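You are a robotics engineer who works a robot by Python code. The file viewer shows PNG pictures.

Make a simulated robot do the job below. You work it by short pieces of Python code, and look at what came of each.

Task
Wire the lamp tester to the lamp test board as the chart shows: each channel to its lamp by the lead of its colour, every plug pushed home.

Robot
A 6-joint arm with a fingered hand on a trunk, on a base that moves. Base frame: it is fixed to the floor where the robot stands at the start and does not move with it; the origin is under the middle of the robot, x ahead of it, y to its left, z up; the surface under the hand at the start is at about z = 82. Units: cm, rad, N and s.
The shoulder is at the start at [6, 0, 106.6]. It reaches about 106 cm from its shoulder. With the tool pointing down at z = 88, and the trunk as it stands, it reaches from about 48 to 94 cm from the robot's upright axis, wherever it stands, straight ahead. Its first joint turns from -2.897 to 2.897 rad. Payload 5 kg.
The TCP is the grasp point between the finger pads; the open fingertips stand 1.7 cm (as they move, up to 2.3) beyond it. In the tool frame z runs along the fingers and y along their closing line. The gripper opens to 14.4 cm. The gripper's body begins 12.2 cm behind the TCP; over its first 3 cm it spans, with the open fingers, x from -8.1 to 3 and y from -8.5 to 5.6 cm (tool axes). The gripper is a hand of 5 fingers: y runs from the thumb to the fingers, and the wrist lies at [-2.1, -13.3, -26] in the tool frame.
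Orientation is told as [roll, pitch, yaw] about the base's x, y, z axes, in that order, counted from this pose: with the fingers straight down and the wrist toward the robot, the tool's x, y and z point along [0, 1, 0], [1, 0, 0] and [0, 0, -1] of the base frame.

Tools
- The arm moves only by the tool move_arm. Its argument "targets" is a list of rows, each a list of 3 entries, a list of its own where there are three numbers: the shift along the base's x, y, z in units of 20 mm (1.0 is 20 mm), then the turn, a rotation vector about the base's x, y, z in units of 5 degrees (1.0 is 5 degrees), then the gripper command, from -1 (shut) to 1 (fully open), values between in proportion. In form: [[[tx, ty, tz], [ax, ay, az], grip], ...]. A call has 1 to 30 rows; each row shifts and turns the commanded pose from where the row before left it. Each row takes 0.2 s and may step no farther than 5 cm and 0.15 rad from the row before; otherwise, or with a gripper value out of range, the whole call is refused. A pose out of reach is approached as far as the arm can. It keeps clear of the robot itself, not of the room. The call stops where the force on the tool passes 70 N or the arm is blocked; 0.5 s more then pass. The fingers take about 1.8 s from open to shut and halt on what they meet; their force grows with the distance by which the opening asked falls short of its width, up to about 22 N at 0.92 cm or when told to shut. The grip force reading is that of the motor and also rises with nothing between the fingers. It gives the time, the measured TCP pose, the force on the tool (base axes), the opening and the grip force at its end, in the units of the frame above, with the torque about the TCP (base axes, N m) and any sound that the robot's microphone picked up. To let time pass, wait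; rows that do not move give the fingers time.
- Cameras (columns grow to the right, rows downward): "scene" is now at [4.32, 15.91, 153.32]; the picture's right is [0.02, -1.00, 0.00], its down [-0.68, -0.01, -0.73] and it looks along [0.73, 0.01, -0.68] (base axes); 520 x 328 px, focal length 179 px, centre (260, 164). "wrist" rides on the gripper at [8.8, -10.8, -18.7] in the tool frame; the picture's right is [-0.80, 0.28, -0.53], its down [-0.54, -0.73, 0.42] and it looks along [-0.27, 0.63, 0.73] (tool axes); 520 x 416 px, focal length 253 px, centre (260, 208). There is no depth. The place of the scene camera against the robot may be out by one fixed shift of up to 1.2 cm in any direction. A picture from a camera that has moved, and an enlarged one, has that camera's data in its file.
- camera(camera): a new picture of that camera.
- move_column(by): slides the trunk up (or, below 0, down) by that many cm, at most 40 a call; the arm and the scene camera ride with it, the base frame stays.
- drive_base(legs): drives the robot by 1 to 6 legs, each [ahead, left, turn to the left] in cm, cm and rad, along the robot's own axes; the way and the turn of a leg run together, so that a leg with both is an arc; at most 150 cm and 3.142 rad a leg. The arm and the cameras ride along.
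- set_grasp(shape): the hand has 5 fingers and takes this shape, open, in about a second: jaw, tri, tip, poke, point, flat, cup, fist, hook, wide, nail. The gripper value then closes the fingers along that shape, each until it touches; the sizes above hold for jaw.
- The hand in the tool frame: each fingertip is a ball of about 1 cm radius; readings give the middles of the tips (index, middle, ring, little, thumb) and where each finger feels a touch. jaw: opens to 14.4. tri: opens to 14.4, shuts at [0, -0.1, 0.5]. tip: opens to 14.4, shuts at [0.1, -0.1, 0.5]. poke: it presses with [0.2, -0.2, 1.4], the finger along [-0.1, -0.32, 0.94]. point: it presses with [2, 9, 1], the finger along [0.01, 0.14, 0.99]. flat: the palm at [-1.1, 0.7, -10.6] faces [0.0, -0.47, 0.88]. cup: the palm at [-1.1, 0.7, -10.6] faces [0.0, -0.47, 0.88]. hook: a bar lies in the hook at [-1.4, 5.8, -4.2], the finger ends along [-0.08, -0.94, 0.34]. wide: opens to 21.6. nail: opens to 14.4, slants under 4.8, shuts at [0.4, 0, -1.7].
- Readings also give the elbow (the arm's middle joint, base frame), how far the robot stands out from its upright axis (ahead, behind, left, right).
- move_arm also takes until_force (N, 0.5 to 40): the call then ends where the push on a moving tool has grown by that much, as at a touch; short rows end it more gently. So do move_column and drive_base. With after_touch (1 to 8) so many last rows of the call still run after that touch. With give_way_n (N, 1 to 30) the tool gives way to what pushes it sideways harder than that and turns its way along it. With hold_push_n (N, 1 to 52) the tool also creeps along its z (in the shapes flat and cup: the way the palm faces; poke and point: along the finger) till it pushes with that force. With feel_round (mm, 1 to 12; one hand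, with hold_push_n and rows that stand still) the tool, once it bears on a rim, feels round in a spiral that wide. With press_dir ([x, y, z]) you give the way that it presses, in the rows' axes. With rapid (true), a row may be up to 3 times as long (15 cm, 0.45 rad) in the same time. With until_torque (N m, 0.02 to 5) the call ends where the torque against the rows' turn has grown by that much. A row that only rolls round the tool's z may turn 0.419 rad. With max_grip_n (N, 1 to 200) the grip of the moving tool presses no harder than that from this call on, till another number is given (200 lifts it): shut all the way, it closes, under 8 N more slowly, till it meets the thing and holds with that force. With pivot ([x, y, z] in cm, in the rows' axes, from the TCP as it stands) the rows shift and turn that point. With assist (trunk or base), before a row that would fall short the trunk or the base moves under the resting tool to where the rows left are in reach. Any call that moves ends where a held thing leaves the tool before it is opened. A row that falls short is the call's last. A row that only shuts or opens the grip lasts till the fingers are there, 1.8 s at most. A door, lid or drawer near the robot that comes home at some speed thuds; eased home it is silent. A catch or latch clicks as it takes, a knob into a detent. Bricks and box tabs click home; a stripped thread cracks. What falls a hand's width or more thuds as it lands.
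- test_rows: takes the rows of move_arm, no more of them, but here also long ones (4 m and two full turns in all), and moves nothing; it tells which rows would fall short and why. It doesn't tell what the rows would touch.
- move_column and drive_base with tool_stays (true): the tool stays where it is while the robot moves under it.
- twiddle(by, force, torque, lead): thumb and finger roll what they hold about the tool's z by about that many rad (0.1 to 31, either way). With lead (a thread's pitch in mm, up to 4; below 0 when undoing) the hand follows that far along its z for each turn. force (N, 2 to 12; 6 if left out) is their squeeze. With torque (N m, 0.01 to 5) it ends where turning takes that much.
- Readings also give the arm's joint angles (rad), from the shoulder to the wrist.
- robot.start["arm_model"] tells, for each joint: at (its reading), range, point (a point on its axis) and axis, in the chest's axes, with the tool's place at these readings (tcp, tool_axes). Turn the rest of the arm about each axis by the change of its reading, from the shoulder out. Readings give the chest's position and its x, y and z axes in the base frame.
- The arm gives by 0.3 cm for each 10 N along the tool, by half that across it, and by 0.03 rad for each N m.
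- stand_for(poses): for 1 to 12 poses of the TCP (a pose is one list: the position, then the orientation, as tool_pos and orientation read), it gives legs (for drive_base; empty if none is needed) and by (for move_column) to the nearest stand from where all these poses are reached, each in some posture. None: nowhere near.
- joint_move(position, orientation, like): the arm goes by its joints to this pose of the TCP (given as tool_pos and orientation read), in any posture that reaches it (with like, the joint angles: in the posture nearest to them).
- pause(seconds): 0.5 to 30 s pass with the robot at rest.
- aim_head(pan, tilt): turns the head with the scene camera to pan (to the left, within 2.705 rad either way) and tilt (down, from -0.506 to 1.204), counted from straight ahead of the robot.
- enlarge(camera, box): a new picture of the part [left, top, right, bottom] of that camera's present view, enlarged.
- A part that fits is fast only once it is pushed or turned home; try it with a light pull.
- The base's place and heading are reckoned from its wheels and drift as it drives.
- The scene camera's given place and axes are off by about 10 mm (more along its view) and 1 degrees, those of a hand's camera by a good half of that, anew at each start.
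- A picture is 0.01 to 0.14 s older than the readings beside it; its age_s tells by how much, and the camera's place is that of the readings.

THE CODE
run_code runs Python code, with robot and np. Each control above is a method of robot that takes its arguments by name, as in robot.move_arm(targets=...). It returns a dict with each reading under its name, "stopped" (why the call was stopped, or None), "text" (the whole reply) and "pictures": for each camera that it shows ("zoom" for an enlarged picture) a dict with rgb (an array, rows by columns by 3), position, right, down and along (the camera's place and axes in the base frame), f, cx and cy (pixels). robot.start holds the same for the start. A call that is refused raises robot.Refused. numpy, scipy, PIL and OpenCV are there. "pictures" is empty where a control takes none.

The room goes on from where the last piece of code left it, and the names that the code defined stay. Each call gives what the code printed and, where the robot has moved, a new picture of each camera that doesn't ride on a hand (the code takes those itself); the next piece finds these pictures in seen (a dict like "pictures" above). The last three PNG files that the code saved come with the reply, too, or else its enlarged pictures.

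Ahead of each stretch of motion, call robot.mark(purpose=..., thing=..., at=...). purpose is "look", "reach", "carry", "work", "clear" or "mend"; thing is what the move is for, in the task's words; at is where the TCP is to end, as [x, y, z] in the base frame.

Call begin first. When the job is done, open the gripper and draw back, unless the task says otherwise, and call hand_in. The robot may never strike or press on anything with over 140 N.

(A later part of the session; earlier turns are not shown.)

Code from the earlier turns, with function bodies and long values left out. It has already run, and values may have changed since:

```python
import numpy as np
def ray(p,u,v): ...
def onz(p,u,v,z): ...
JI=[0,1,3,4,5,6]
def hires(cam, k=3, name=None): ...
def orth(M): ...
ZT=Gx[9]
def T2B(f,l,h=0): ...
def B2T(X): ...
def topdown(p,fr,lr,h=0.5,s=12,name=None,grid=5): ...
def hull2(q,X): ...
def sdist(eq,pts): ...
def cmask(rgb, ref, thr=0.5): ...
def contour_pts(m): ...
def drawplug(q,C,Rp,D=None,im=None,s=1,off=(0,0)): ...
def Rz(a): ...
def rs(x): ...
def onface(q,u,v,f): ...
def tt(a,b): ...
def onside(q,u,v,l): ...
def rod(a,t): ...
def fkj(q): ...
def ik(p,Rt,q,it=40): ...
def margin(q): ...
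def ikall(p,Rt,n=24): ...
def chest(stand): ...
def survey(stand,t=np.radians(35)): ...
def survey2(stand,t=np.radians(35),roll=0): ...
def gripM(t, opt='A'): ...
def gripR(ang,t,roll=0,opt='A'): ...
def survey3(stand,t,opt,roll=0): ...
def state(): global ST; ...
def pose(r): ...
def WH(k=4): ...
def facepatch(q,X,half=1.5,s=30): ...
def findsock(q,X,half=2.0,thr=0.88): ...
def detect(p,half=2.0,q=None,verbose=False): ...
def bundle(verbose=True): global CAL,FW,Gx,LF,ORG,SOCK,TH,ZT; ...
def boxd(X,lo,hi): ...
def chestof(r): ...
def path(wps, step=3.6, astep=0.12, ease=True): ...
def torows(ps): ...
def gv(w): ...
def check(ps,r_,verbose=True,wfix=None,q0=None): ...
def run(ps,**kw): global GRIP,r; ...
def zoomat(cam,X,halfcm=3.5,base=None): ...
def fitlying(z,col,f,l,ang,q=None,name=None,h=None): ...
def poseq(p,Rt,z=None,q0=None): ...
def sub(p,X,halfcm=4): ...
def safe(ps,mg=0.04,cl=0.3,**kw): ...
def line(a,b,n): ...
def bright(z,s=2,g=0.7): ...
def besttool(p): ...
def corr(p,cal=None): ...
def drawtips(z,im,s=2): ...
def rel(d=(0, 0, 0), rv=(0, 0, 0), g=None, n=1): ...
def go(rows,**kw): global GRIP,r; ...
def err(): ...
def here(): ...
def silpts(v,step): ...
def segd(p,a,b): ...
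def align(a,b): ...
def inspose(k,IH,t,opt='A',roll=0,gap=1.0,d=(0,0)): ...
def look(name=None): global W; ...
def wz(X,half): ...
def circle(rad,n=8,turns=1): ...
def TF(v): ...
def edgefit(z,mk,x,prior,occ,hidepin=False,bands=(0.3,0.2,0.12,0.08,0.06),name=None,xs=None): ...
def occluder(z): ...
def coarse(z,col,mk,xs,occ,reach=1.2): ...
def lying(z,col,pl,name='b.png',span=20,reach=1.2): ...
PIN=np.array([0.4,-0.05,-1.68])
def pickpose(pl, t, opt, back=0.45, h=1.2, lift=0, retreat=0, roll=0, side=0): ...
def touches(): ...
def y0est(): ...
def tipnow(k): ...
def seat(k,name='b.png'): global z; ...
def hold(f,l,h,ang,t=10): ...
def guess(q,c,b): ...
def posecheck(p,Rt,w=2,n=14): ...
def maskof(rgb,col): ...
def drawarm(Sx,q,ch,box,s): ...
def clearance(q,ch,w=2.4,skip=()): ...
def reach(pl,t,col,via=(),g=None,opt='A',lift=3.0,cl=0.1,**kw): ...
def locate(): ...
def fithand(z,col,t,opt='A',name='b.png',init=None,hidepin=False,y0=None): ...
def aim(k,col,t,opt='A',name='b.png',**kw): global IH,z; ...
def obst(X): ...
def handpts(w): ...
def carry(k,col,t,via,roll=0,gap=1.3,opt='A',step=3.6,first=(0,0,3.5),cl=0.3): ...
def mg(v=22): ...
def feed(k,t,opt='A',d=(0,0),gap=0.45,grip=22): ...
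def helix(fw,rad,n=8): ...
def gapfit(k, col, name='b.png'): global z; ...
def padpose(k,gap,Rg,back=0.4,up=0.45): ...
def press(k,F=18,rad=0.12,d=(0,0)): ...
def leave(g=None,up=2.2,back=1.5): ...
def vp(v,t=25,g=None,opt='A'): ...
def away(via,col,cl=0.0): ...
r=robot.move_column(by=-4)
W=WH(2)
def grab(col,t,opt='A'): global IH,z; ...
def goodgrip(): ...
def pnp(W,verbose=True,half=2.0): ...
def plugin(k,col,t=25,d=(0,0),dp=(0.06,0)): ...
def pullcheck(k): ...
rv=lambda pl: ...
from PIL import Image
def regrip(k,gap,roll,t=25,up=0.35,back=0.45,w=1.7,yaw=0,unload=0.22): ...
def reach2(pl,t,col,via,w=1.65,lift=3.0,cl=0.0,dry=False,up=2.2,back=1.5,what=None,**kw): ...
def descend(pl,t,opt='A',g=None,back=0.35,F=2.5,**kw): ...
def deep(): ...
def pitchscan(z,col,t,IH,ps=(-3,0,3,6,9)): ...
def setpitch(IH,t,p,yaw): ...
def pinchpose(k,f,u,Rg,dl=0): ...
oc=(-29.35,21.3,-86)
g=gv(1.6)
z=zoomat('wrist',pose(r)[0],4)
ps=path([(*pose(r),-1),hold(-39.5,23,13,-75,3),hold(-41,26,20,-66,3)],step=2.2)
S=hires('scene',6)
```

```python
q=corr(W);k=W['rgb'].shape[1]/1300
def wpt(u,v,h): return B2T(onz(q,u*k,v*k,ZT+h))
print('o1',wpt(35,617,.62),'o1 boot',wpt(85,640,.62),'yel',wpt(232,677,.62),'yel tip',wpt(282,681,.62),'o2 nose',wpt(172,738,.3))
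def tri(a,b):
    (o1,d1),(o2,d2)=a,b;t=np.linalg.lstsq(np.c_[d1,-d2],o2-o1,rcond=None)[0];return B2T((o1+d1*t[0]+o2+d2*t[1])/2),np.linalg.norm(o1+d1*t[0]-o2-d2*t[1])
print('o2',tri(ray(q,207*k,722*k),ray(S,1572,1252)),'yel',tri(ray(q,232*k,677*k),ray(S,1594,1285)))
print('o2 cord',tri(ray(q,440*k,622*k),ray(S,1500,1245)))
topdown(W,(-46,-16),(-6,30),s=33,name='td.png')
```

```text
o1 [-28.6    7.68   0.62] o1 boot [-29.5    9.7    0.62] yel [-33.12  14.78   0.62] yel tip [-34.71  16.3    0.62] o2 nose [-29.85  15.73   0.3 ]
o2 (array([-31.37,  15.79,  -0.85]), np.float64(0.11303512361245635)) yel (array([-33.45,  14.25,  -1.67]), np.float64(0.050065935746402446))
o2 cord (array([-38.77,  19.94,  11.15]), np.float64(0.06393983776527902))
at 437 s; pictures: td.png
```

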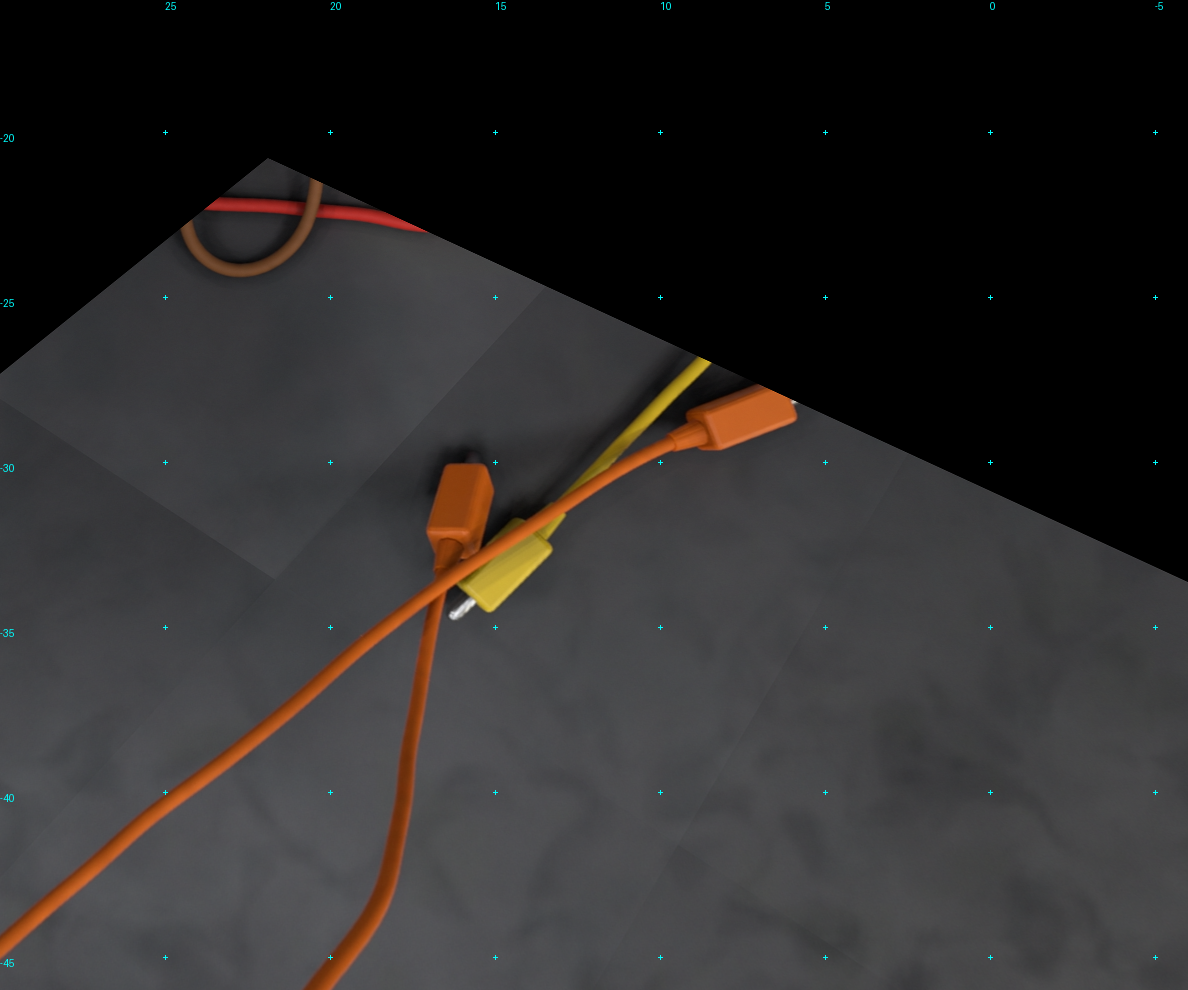

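```python
ps=path([(*pose(r),-1),hold(-38,30,20,-45,0),hold(-35.5,33.5,18.5,-25,0),hold(-36,35.5,10,-22,0),hold(-37,36,4,-22,0)],step=2.4);safe(ps,wfix=0.5,cl=2)
run(ps);look('a.png')
S=hires('scene',6);topdown(S,(-50,-10),(-4,46),s=25,name='s.png')
```

```text
rows 14 ik True margin 0.11 maxdq 0.14 min|q6| 2.12 end [-0.92  0.62  1.43 -0.89  2.12  2.18] clear [(2.9, 'shelf', 'wrist'), (4.2, 'table', 'idip'), (5.8, 'table', 'mdip'), (6.1, 'shelf', 'fl2')]
t 440.0 pos [50.12, 57.47, 84.52] ori [-0.004, -0.006, -1.81] F [-0.1, 0.8, 0.1] T [0.02, -0.01, -0.02] w 0.0 gf 11.6 stop None
  table frame [-37.38  36.25   2.39] miss [-0.01  0.15  0.07] [-5.  5. -3.] q [-0.916, 0.621, 0.0, 1.431, -0.89, 2.131, 2.173]
pnp: no sockets
at 440 s; pictures: scene, a.png, s.png
```

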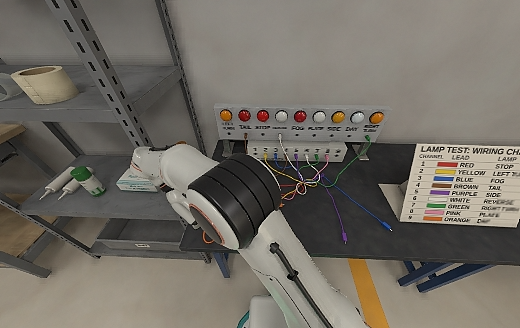

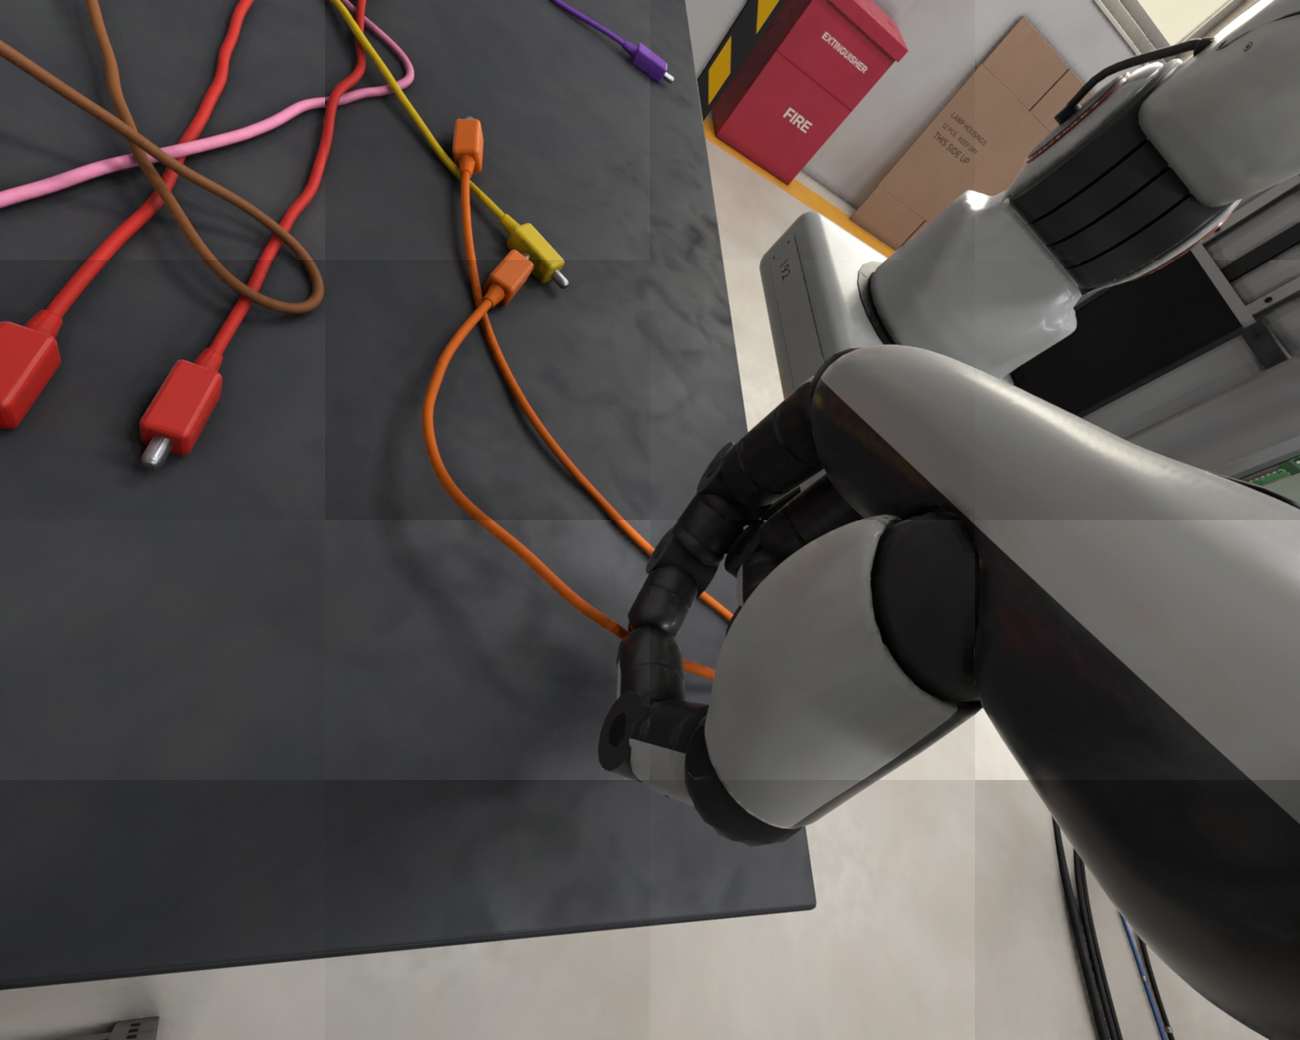

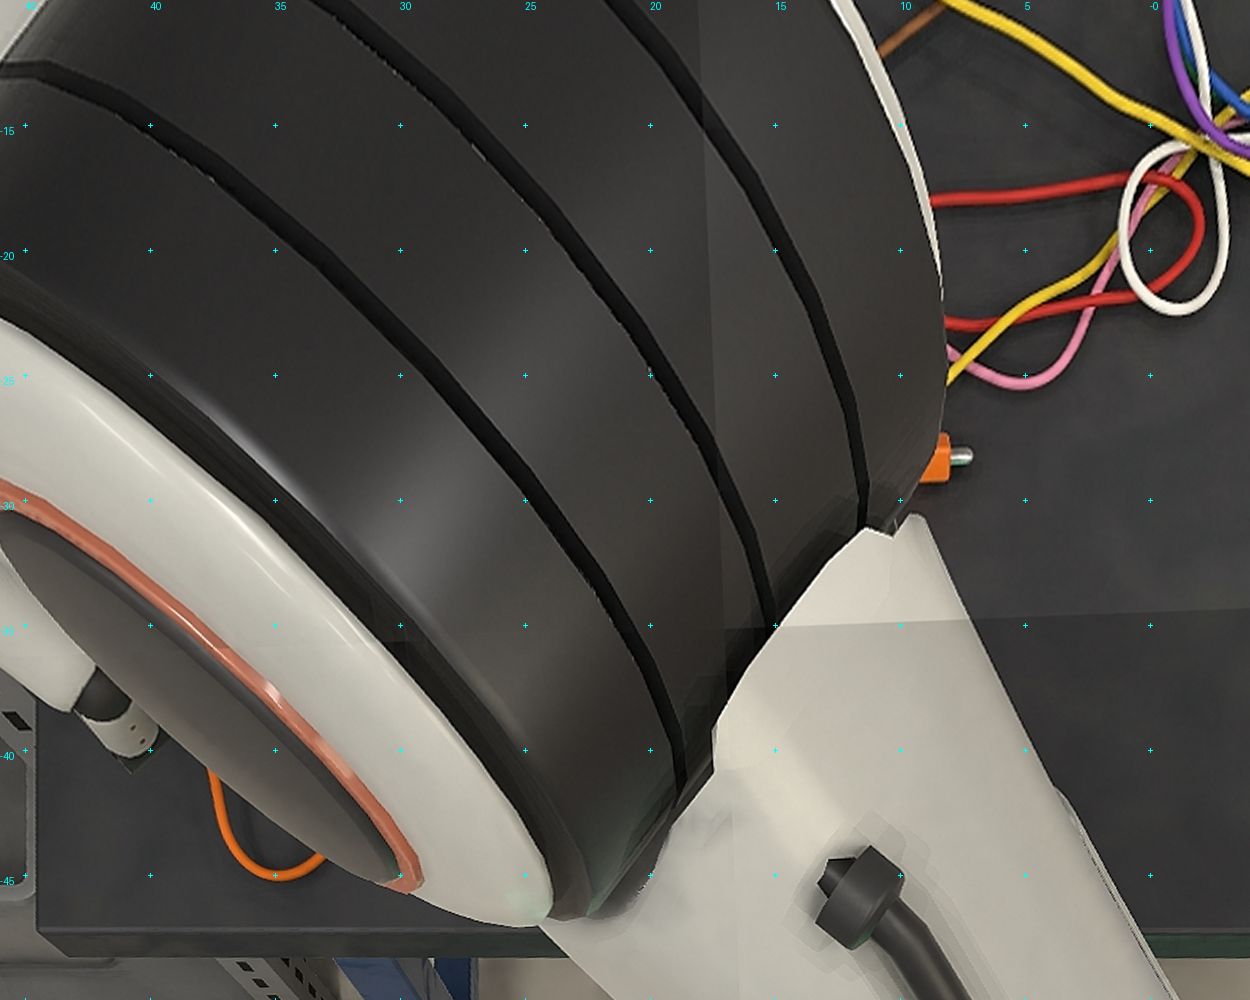

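```python
zz=zoomat('wrist',T2B(-30.5,14.5,0.6),7);bright(zz,2).save('b.png')
topdown(dict(zz),(-40,-21),(4,26),s=50,name='td.png')
```

```text
at 440 s; pictures: b.png, td.png
```

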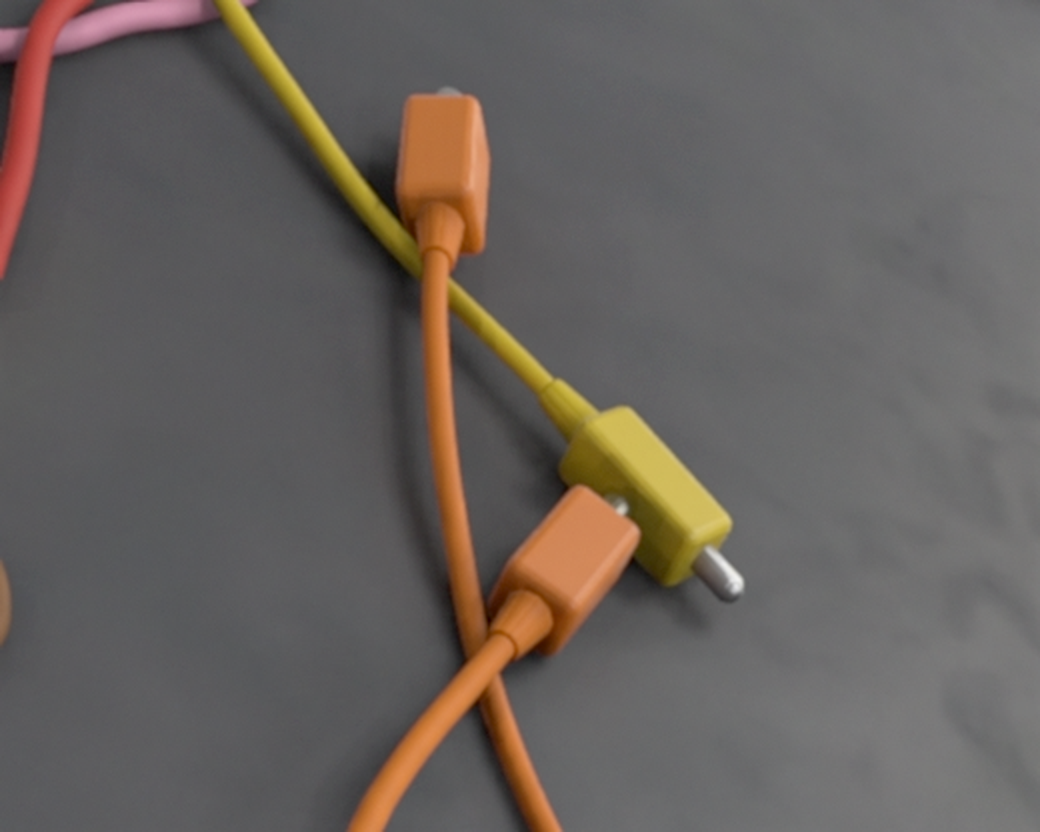

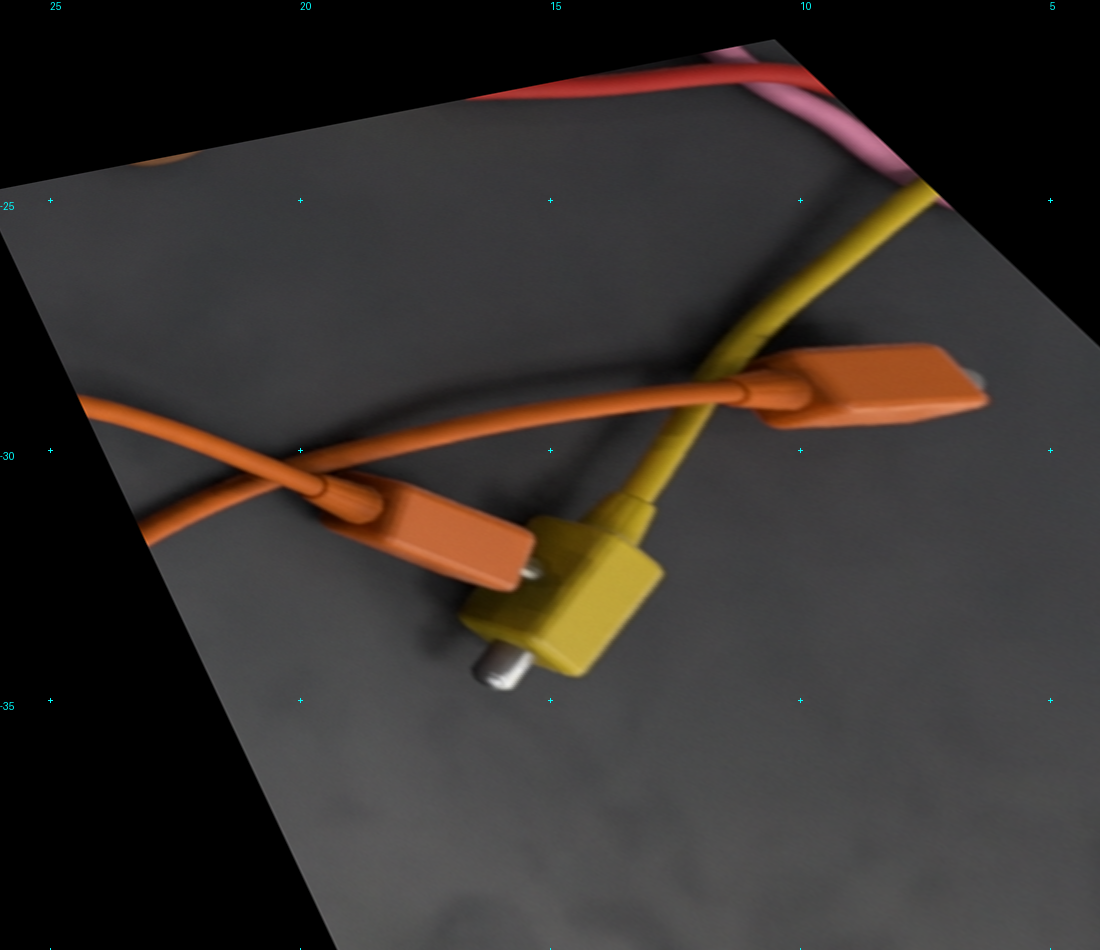

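```python
def hold2(f,l,h,ang,t=0,ro=0):
    Rg=gripR(np.radians(ang),np.radians(t),np.radians(ro));return (T2B(f,l,h)-Rg@PIN,Rg,-1)
up_=[(*pose(r),-1),hold2(-35.5,31,13,-33,0,3),hold2(-34,23,23,-45,0,9),hold2(-33,15,33,-52,0,15),hold2(-34,9,41,-55,0,20),hold2(-38.5,1,41.5,-58,0,20)]
ps=path(up_,step=3.0);safe(ps,wfix=0.5,cl=2)
robot.mark(purpose='mend',thing='orange lead, off the yellow one to the free front strip',at=hold(-40,33,3,-60,0)[0].tolist())
run(ps);look('a.png')
S=hires('scene',6);Image.fromarray(S['rgb']).crop((900,600,2300,1700)).save('s.png')
```

```text
rows 20 ik False margin -0.56 maxdq 0.36 min|q6| 2.14 end [-0.15 -0.17  1.44 -1.66  3.12  1.16] clear [(3.0, 'shelf', 'wrist'), (4.3, 'table', 'idip'), (5.9, 'table', 'mdip'), (6.2, 'shelf', 'fl2')]
Traceback (most recent call last):
  File "code163", line 4, in <module>
    ps=path(up_,step=3.0);safe(ps,wfix=0.5,cl=2)
                          ~~~~^^^^^^^^^^^^^^^^^^
  File "code25", line 8, in safe
    c=check(ps,r,**kw);assert c['ok'] and c['margin']>mg and c['clear']>cl and c['dq']<0.8,'path not safe';return c
                              ^^^^^^^^^^^^^^^^^^^^^^^^^^^^^^^^^^^^^^^^^^^^^^^^^^^^^^^^^^^^
AssertionError: path not safe
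at 440 s; pictures: none, as the robot has not moved
```

```python
o,Rc=chestof(r)
for pos in [(-34,20,27),(-34,9,41),(-38.5,1,41.5)]:
  for a,t,ro in ((-30,0,20),(-30,15,30),(-15,10,25),(-15,25,30),(0,15,20),(-30,20,45)):
    Pp,Rp,_=hold2(*pos,a,t,ro);q,ok=ik(Rc.T@(Pp-o),Rc.T@Rp,np.array([-.4,0,0,1.6,-1,2.2,1.8]))
    print(pos,a,t,ro,ok,q[JI].round(2),'%.2f'%margin(q))
```

```text
(-34, 20, 27) -30 0 20 True [-0.58  0.    1.63 -0.92  2.22  1.88] 0.64
(-34, 20, 27) -30 15 30 True [-0.68 -0.17  1.83 -0.84  1.87  2.34] 0.66
(-34, 20, 27) -15 10 25 True [-0.64 -0.15  1.8  -0.87  1.93  1.95] 0.77
(-34, 20, 27) -15 25 30 True [-0.75 -0.27  1.96 -0.91  1.71  2.36] 0.61
(-34, 20, 27) 0 15 20 True [-0.7  -0.2   1.86 -0.95  1.84  1.85] 0.70
(-34, 20, 27) -30 20 45 True [-0.66 -0.36  2.03 -0.67  1.52  2.6 ] 0.40
(-34, 9, 41) -30 0 20 True [-0.35 -0.06  1.34 -1.59  2.95  0.99] -0.09
(-34, 9, 41) -30 15 30 True [-0.41 -0.26  1.56 -1.1   2.3   1.76] 0.56
(-34, 9, 41) -15 10 25 True [-0.38 -0.23  1.52 -1.15  2.36  1.35] 0.50
(-34, 9, 41) -15 25 30 True [-0.47 -0.39  1.7  -1.04  2.05  1.81] 0.81
(-34, 9, 41) 0 15 20 True [-0.44 -0.29  1.6  -1.15  2.2   1.28] 0.67
(-34, 9, 41) -30 20 45 True [-0.34 -0.44  1.74 -0.76  1.92  2.03] 0.83
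(-38.5, 1, 41.5) -30 0 20 True [-0.17 -0.23  1.5  -1.54  2.85  0.89] 0.01
(-38.5, 1, 41.5) -30 15 30 True [-0.21 -0.44  1.69 -1.09  2.3   1.55] 0.57
(-38.5, 1, 41.5) -15 10 25 True [-0.17 -0.39  1.64 -1.14  2.34  1.15] 0.52
(-38.5, 1, 41.5) -15 25 30 True [-0.24 -0.57  1.81 -0.99  2.04  1.57] 0.75
(-38.5, 1, 41.5) 0 15 20 True [-0.22 -0.47  1.72 -1.11  2.17  1.09] 0.70
(-38.5, 1, 41.5) -30 20 45 True [-0.05 -0.59  1.82 -0.71  1.98  1.72] 0.74
at 440 s; pictures: none, as the robot has not moved
```

```python
up_=[(*pose(r),-1),hold2(-35.5,31,13,-24,0,7),hold2(-34,23,23,-25,3,17),hold2(-33,15,33,-25,6,26),hold2(-34,9,41,-25,8,32),hold2(-38.5,2,41.5,-25,8,32)]
ps=path(up_,step=3.0);safe(ps,wfix=0.5,cl=2)
robot.mark(purpose='mend',thing='orange lead, off the yellow one to the free front strip',at=hold(-40,33,3,-60,0)[0].tolist())
run(ps);look('a.png')
S=hires('scene',6);Image.fromarray(S['rgb']).resize((1560,984),Image.LANCZOS).save('s.png')
```

```text
rows 20 ik True margin 0.51 maxdq 0.08 min|q6| 2.11 end [-0.12 -0.4   1.64 -1.02  2.35  1.29] clear [(3.0, 'shelf', 'wrist'), (4.3, 'table', 'idip'), (5.9, 'table', 'mdip'), (6.2, 'shelf', 'fl2')]
t 445.0 pos [54.29, 24.17, 122.11] ori [0.145, 0.559, -1.856] F [0.0, -0.4, 0.1] T [0.02, -0.02, -0.02] w 0.0 gf 12.5 stop None
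  table frame [-38.15   2.7   39.98] miss [ 0.15 -0.13 -0.03] [-1. -5.  1.] q [-0.108, -0.4, 0.0, 1.641, -1.012, 2.342, 1.292]
pnp [1, 9] shift [ 0.11 -0.01  0.09] rot [ 0.7 -0.8 -0.4] rms 0.13
at 446 s; pictures: scene, a.png, s.png
```

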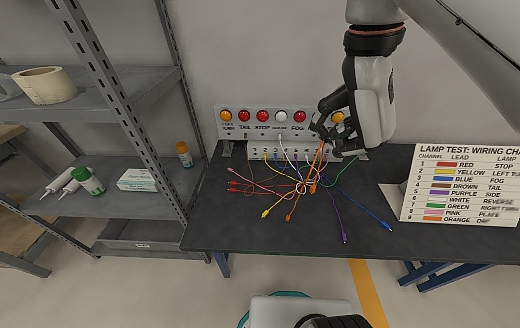

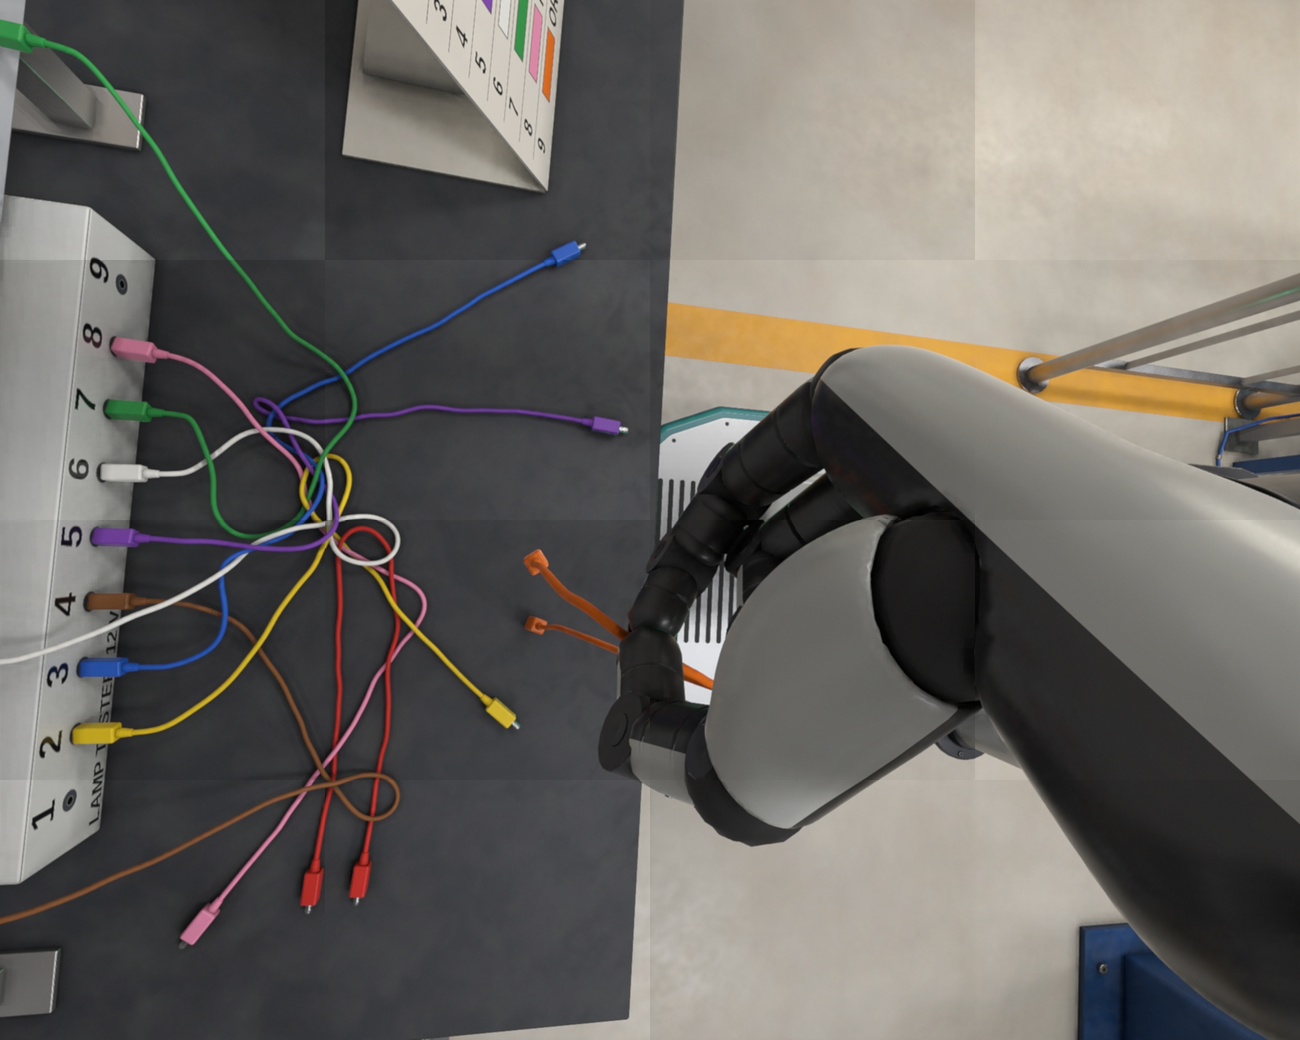

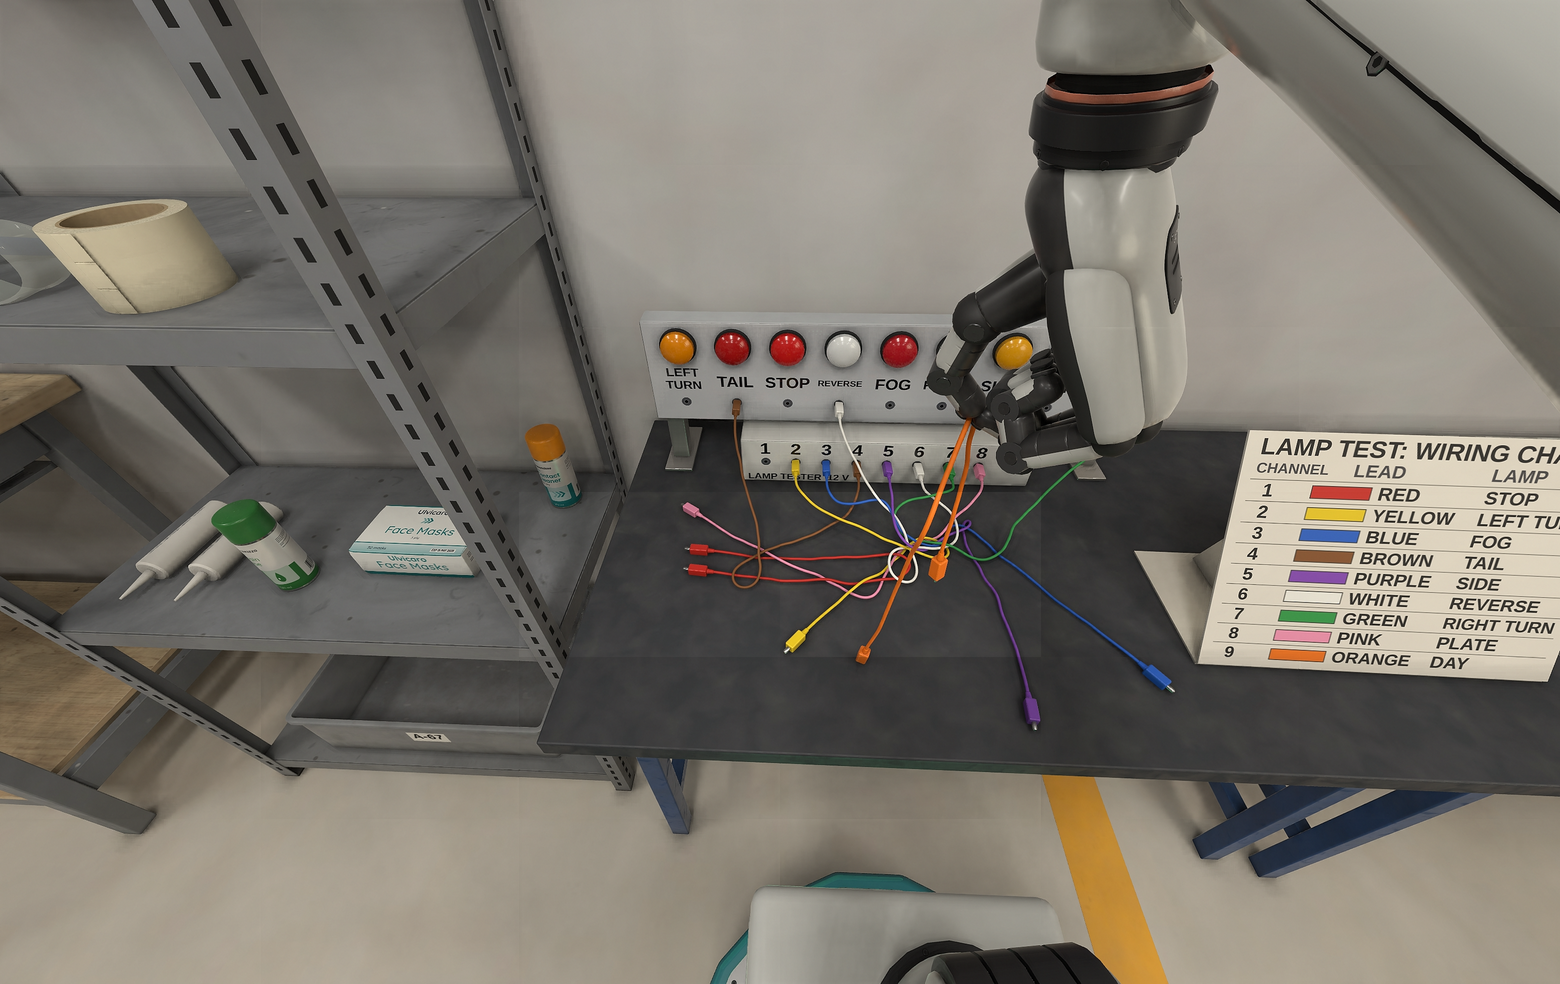

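```python
q=corr(W);k=W['rgb'].shape[1]/1300;ks=S['rgb'].shape[1]/1560
print('o1',tri(ray(q,535*k,625*k),ray(S,863*ks,655*ks)),'o2',tri(ray(q,535*k,562*k),ray(S,938*ks,568*ks)))
dn=[(*pose(r),-1),hold2(-41.5,-4,43,-25,8,32),hold2(-43.5,-8,41.5,-27,8,31),hold2(-43.5,-4,36,-33,6,27),hold2(-42,3,29,-42,4,21),hold2(-40.5,8,23.5,-50,2,16)]
ps=path(dn,step=2.2);safe(ps,wfix=0.5,cl=2)
run(ps);look('a.png')
S=hires('scene',6);Image.fromarray(S['rgb']).resize((1560,984),Image.LANCZOS).save('s.png')
```

```text
o1 (array([-35.62,   5.98,  -0.39]), np.float64(1.2372703936417282)) o2 (array([-34.77,  -0.6 ,  17.06]), np.float64(1.2806915288505316))
rows 18 ik True margin 0.46 maxdq 0.11 min|q6| 2.19 end [-0.4  -0.24  1.96 -0.9   2.19  2.1 ] clear [(22.6, 'table', 'idip'), (24.6, 'table', 'ipip'), (24.8, 'table', 'mpip'), (25.1, 'table', 'mdip')]
t 450.5 pos [51.13, 29.63, 103.63] ori [0.033, 0.279, -2.293] F [-0.7, -0.1, -0.1] T [-0.03, -0.04, -0.01] w 0.0 gf 12.1 stop None
  table frame [-40.47   8.57  21.5 ] miss [-0.08  0.03 -0.36] [1. 2. 3.] q [-0.4, -0.239, 0.0, 1.967, -0.899, 2.187, 2.094]
pnp: no sockets
at 451 s; pictures: scene, a.png, s.png
```

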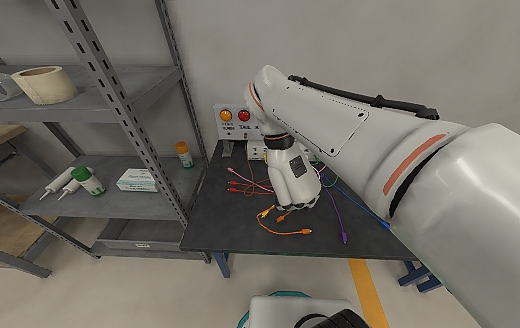

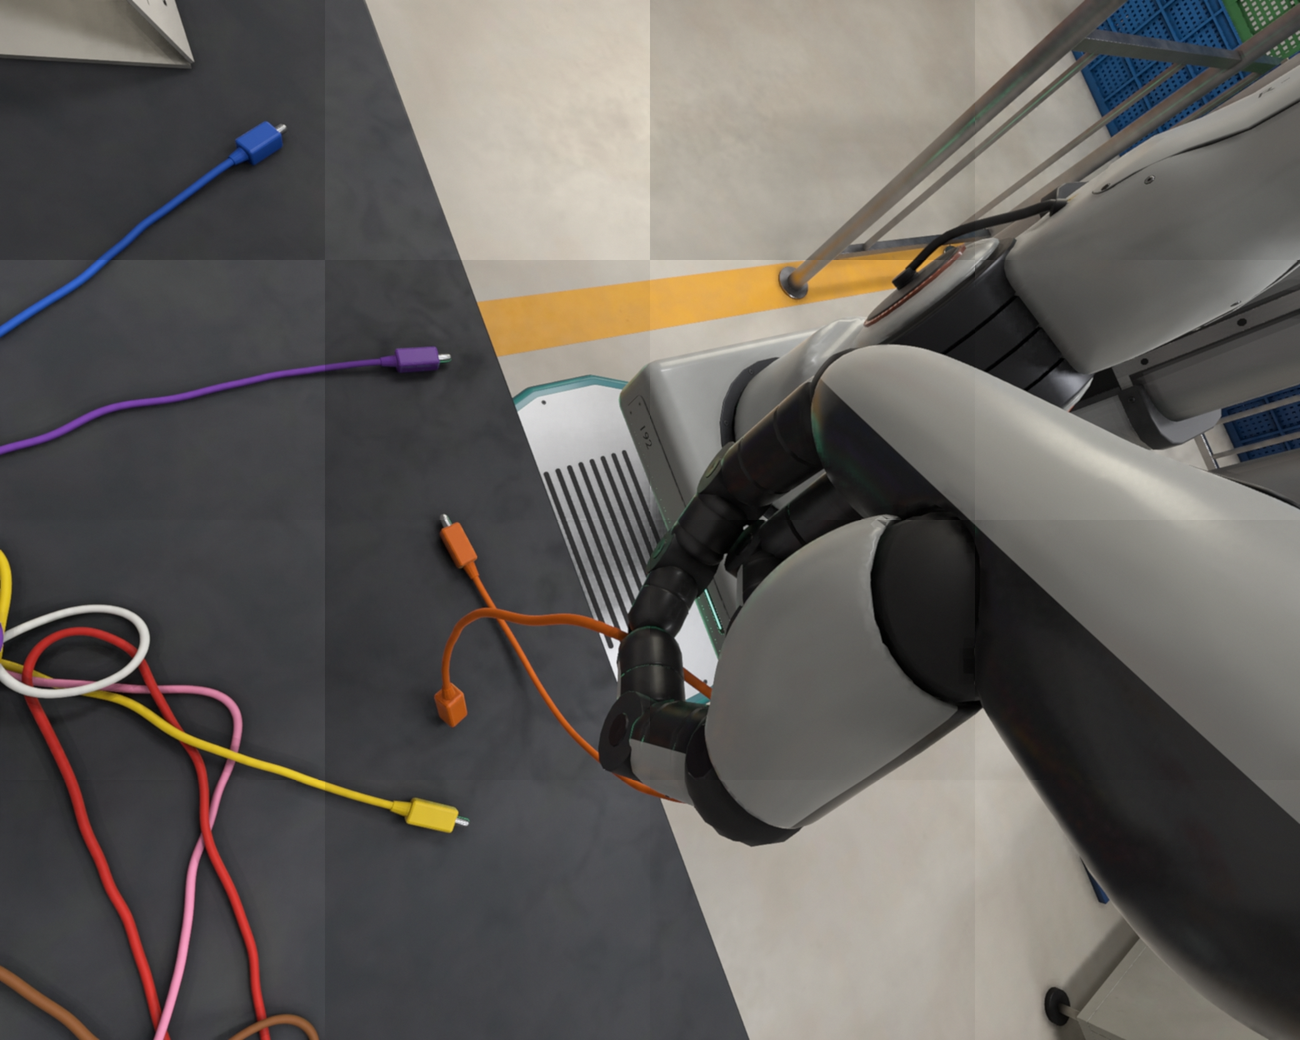

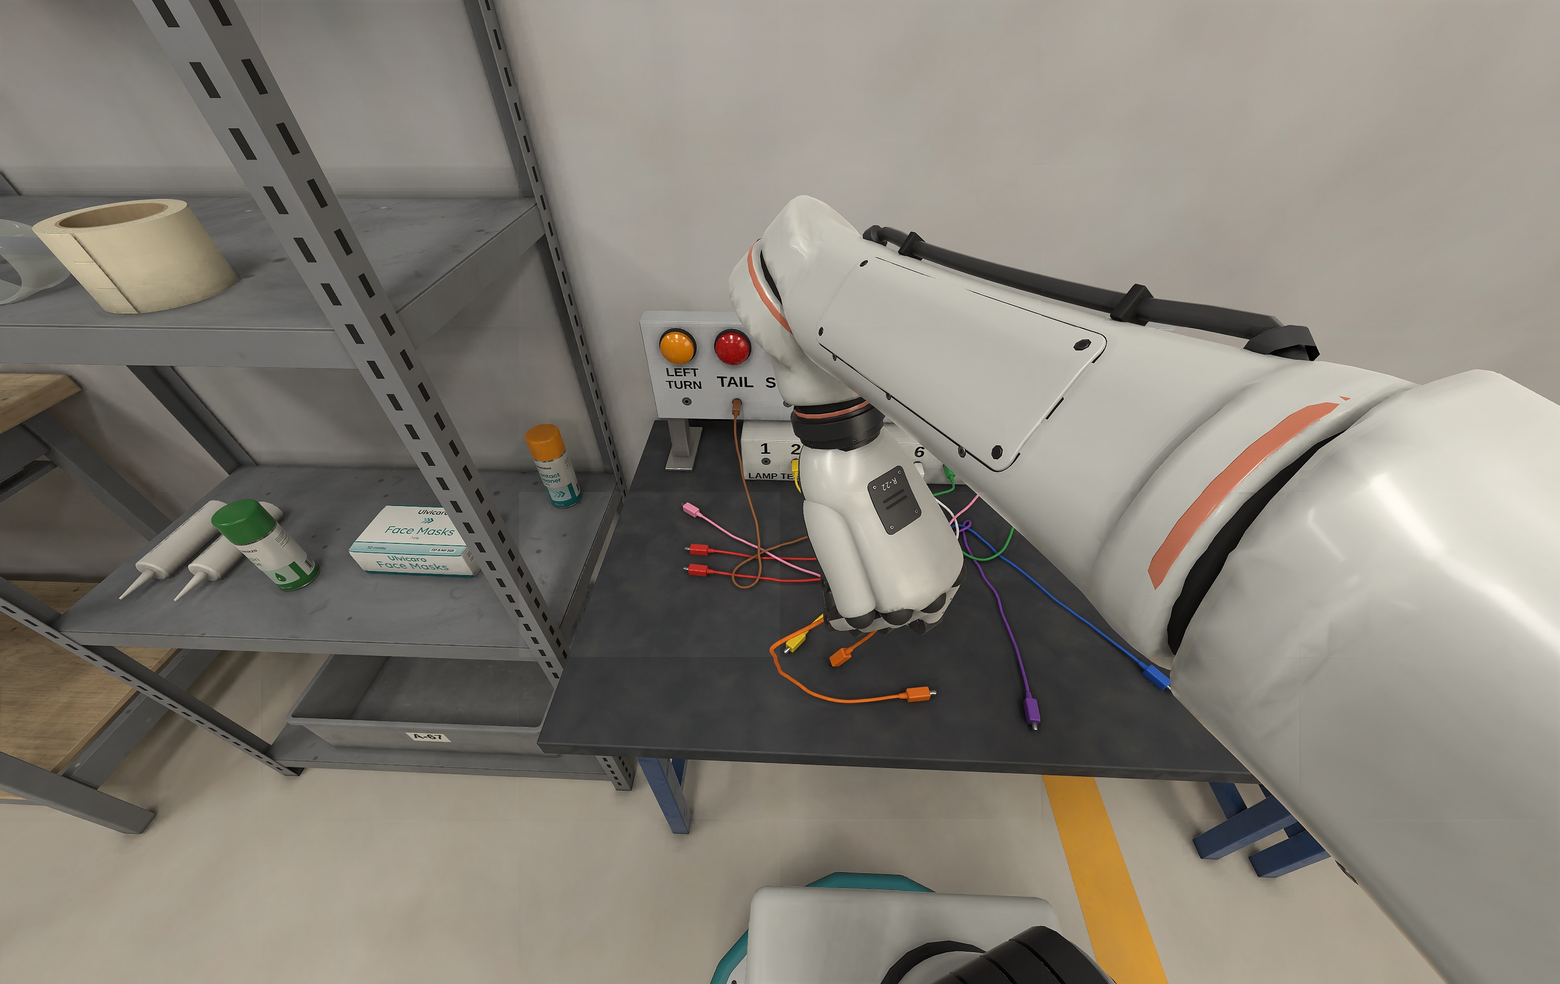

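```python
dn=[(*pose(r),-1),hold2(-40.5,16,20,-58,0,11),hold2(-40.5,25,13,-66,0,5),hold2(-40.5,30.5,5,-70,0,1),hold2(-40.5,31,2.6,-70,0,0)]
ps=path(dn,step=2.6);safe(ps,wfix=0.5,cl=1)
run(ps);look('a.png')
topdown(W,(-48,-26),(-8,34),s=30,name='td.png')
```

```text
rows 14 ik True margin 0.18 maxdq 0.08 min|q6| 1.94 end [-0.72  0.52  1.64 -0.41  1.94  2.82] clear [(2.8, 'table', 'idip'), (4.4, 'table', 'mdip'), (4.8, 'table', 'mpip'), (5.2, 'table', 'rdip')]
t 454.7 pos [47.61, 52.11, 83.38] ori [-0.003, 0.001, -2.647] F [0.6, -0.2, 0.9] T [0.03, 0.04, -0.01] w 0.0 gf 11.6 stop None
  table frame [-40.65  31.32   1.25] miss [ 0.04 -0.03  0.33] [ 3.  1. -2.] q [-0.716, 0.506, 0.0, 1.644, -0.408, 1.948, 2.817]
pnp: no sockets
at 455 s; pictures: scene, a.png, td.png
```

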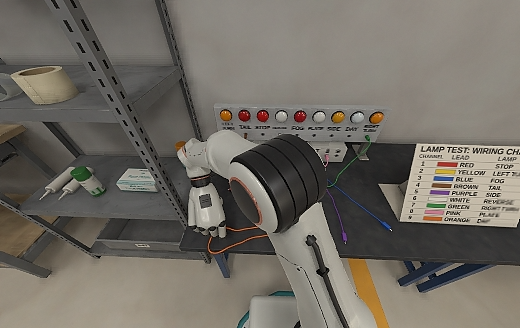

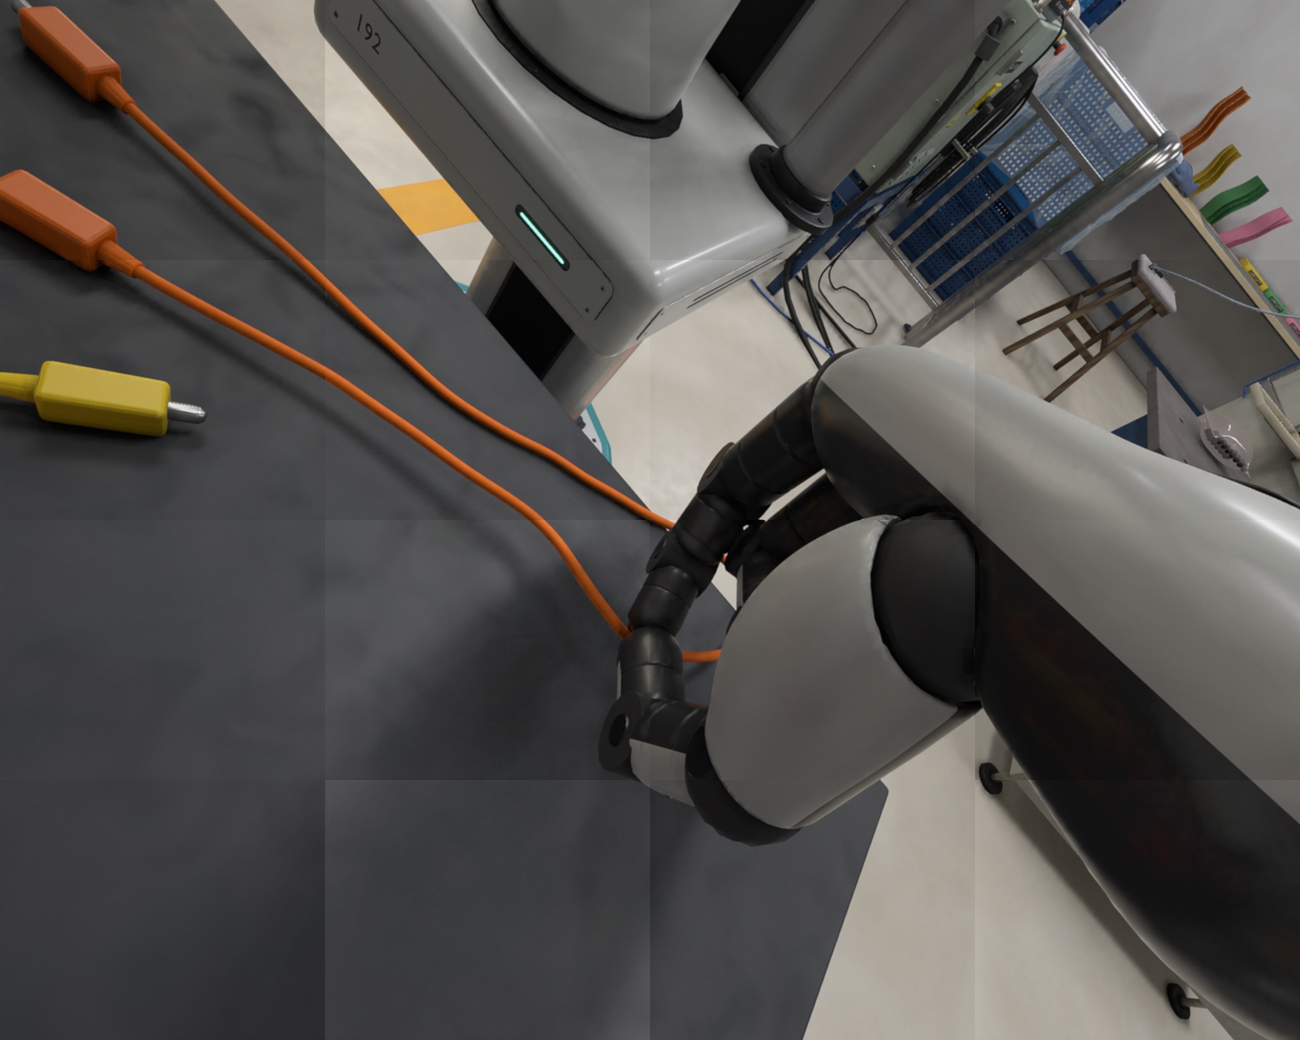

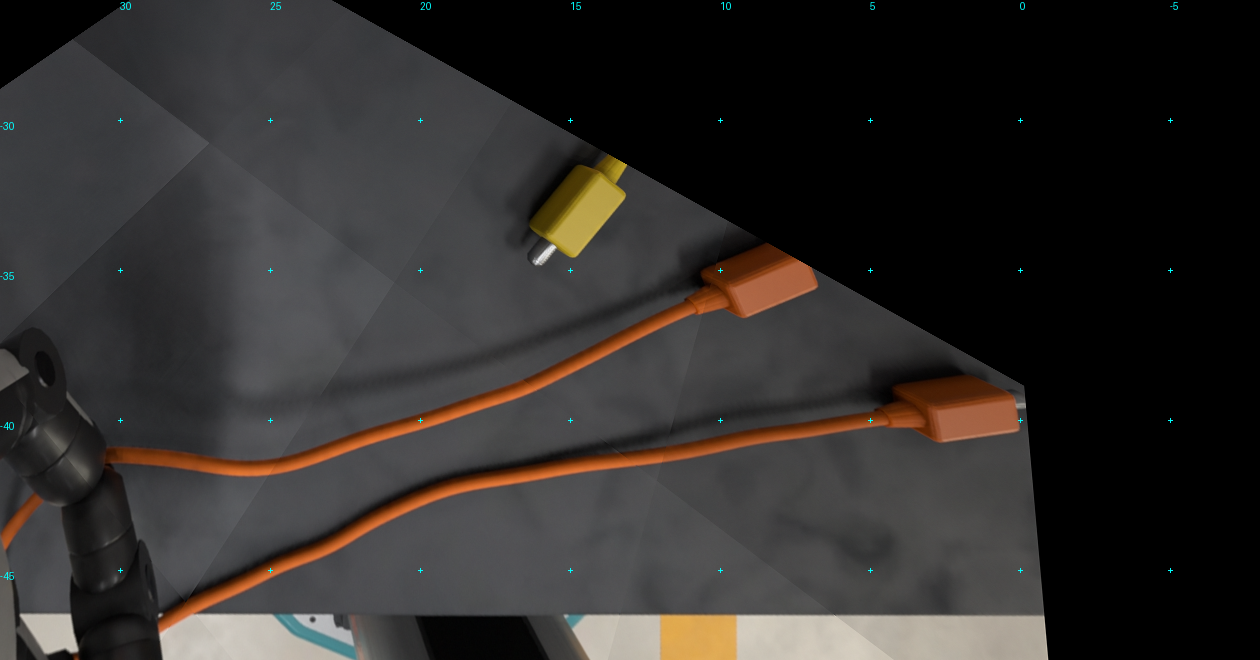

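```python
o,Rc=chestof(r)
for pl in [(-39.6,2.1,-86),(-35.3,8.6,-70)]:
  for dz in (0,-8):
    for t,ro in ((23,0),(20,0),(20,-3)):
        Pp,Rp=pickpose(pl,t,'A',roll=ro);o2=o+[0,0,dz];q,ok=ik(Rc.T@(Pp-o2),Rc.T@Rp,np.array([-.3,.3,0,2,-.7,1.9,2.9]))
        print(pl,dz,t,ro,ok,q[JI].round(2),'%.2f'%margin(q))
```

```text
(-39.6, 2.1, -86) 0 23 0 True [-0.32  0.35  2.03 -0.71  1.81  3.04] -0.04
(-39.6, 2.1, -86) 0 20 0 True [-0.3   0.33  2.03 -0.68  1.8   2.99] 0.01
(-39.6, 2.1, -86) 0 20 -3 True [-0.3   0.37  2.   -0.71  1.86  2.95] 0.06
(-39.6, 2.1, -86) -8 23 0 True [-0.32  0.21  1.98 -0.85  2.08  2.88] 0.12
(-39.6, 2.1, -86) -8 20 0 True [-0.3   0.2   1.98 -0.82  2.06  2.84] 0.17
(-39.6, 2.1, -86) -8 20 -3 True [-0.3   0.24  1.95 -0.85  2.13  2.78] 0.22
(-35.3, 8.6, -70) 0 23 0 True [-0.5   0.44  1.89 -0.81  1.86  2.93] 0.07
(-35.3, 8.6, -70) 0 20 0 True [-0.48  0.42  1.89 -0.78  1.85  2.89] 0.11
(-35.3, 8.6, -70) 0 20 -3 True [-0.47  0.46  1.86 -0.81  1.92  2.84] 0.16
(-35.3, 8.6, -70) -8 23 0 True [-0.5   0.31  1.84 -0.94  2.11  2.77] 0.23
(-35.3, 8.6, -70) -8 20 0 True [-0.48  0.3   1.84 -0.91  2.1   2.73] 0.28
(-35.3, 8.6, -70) -8 20 -3 True [-0.47  0.34  1.81 -0.95  2.17  2.67] 0.33
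at 455 s; pictures: none, as the robot has not moved
```

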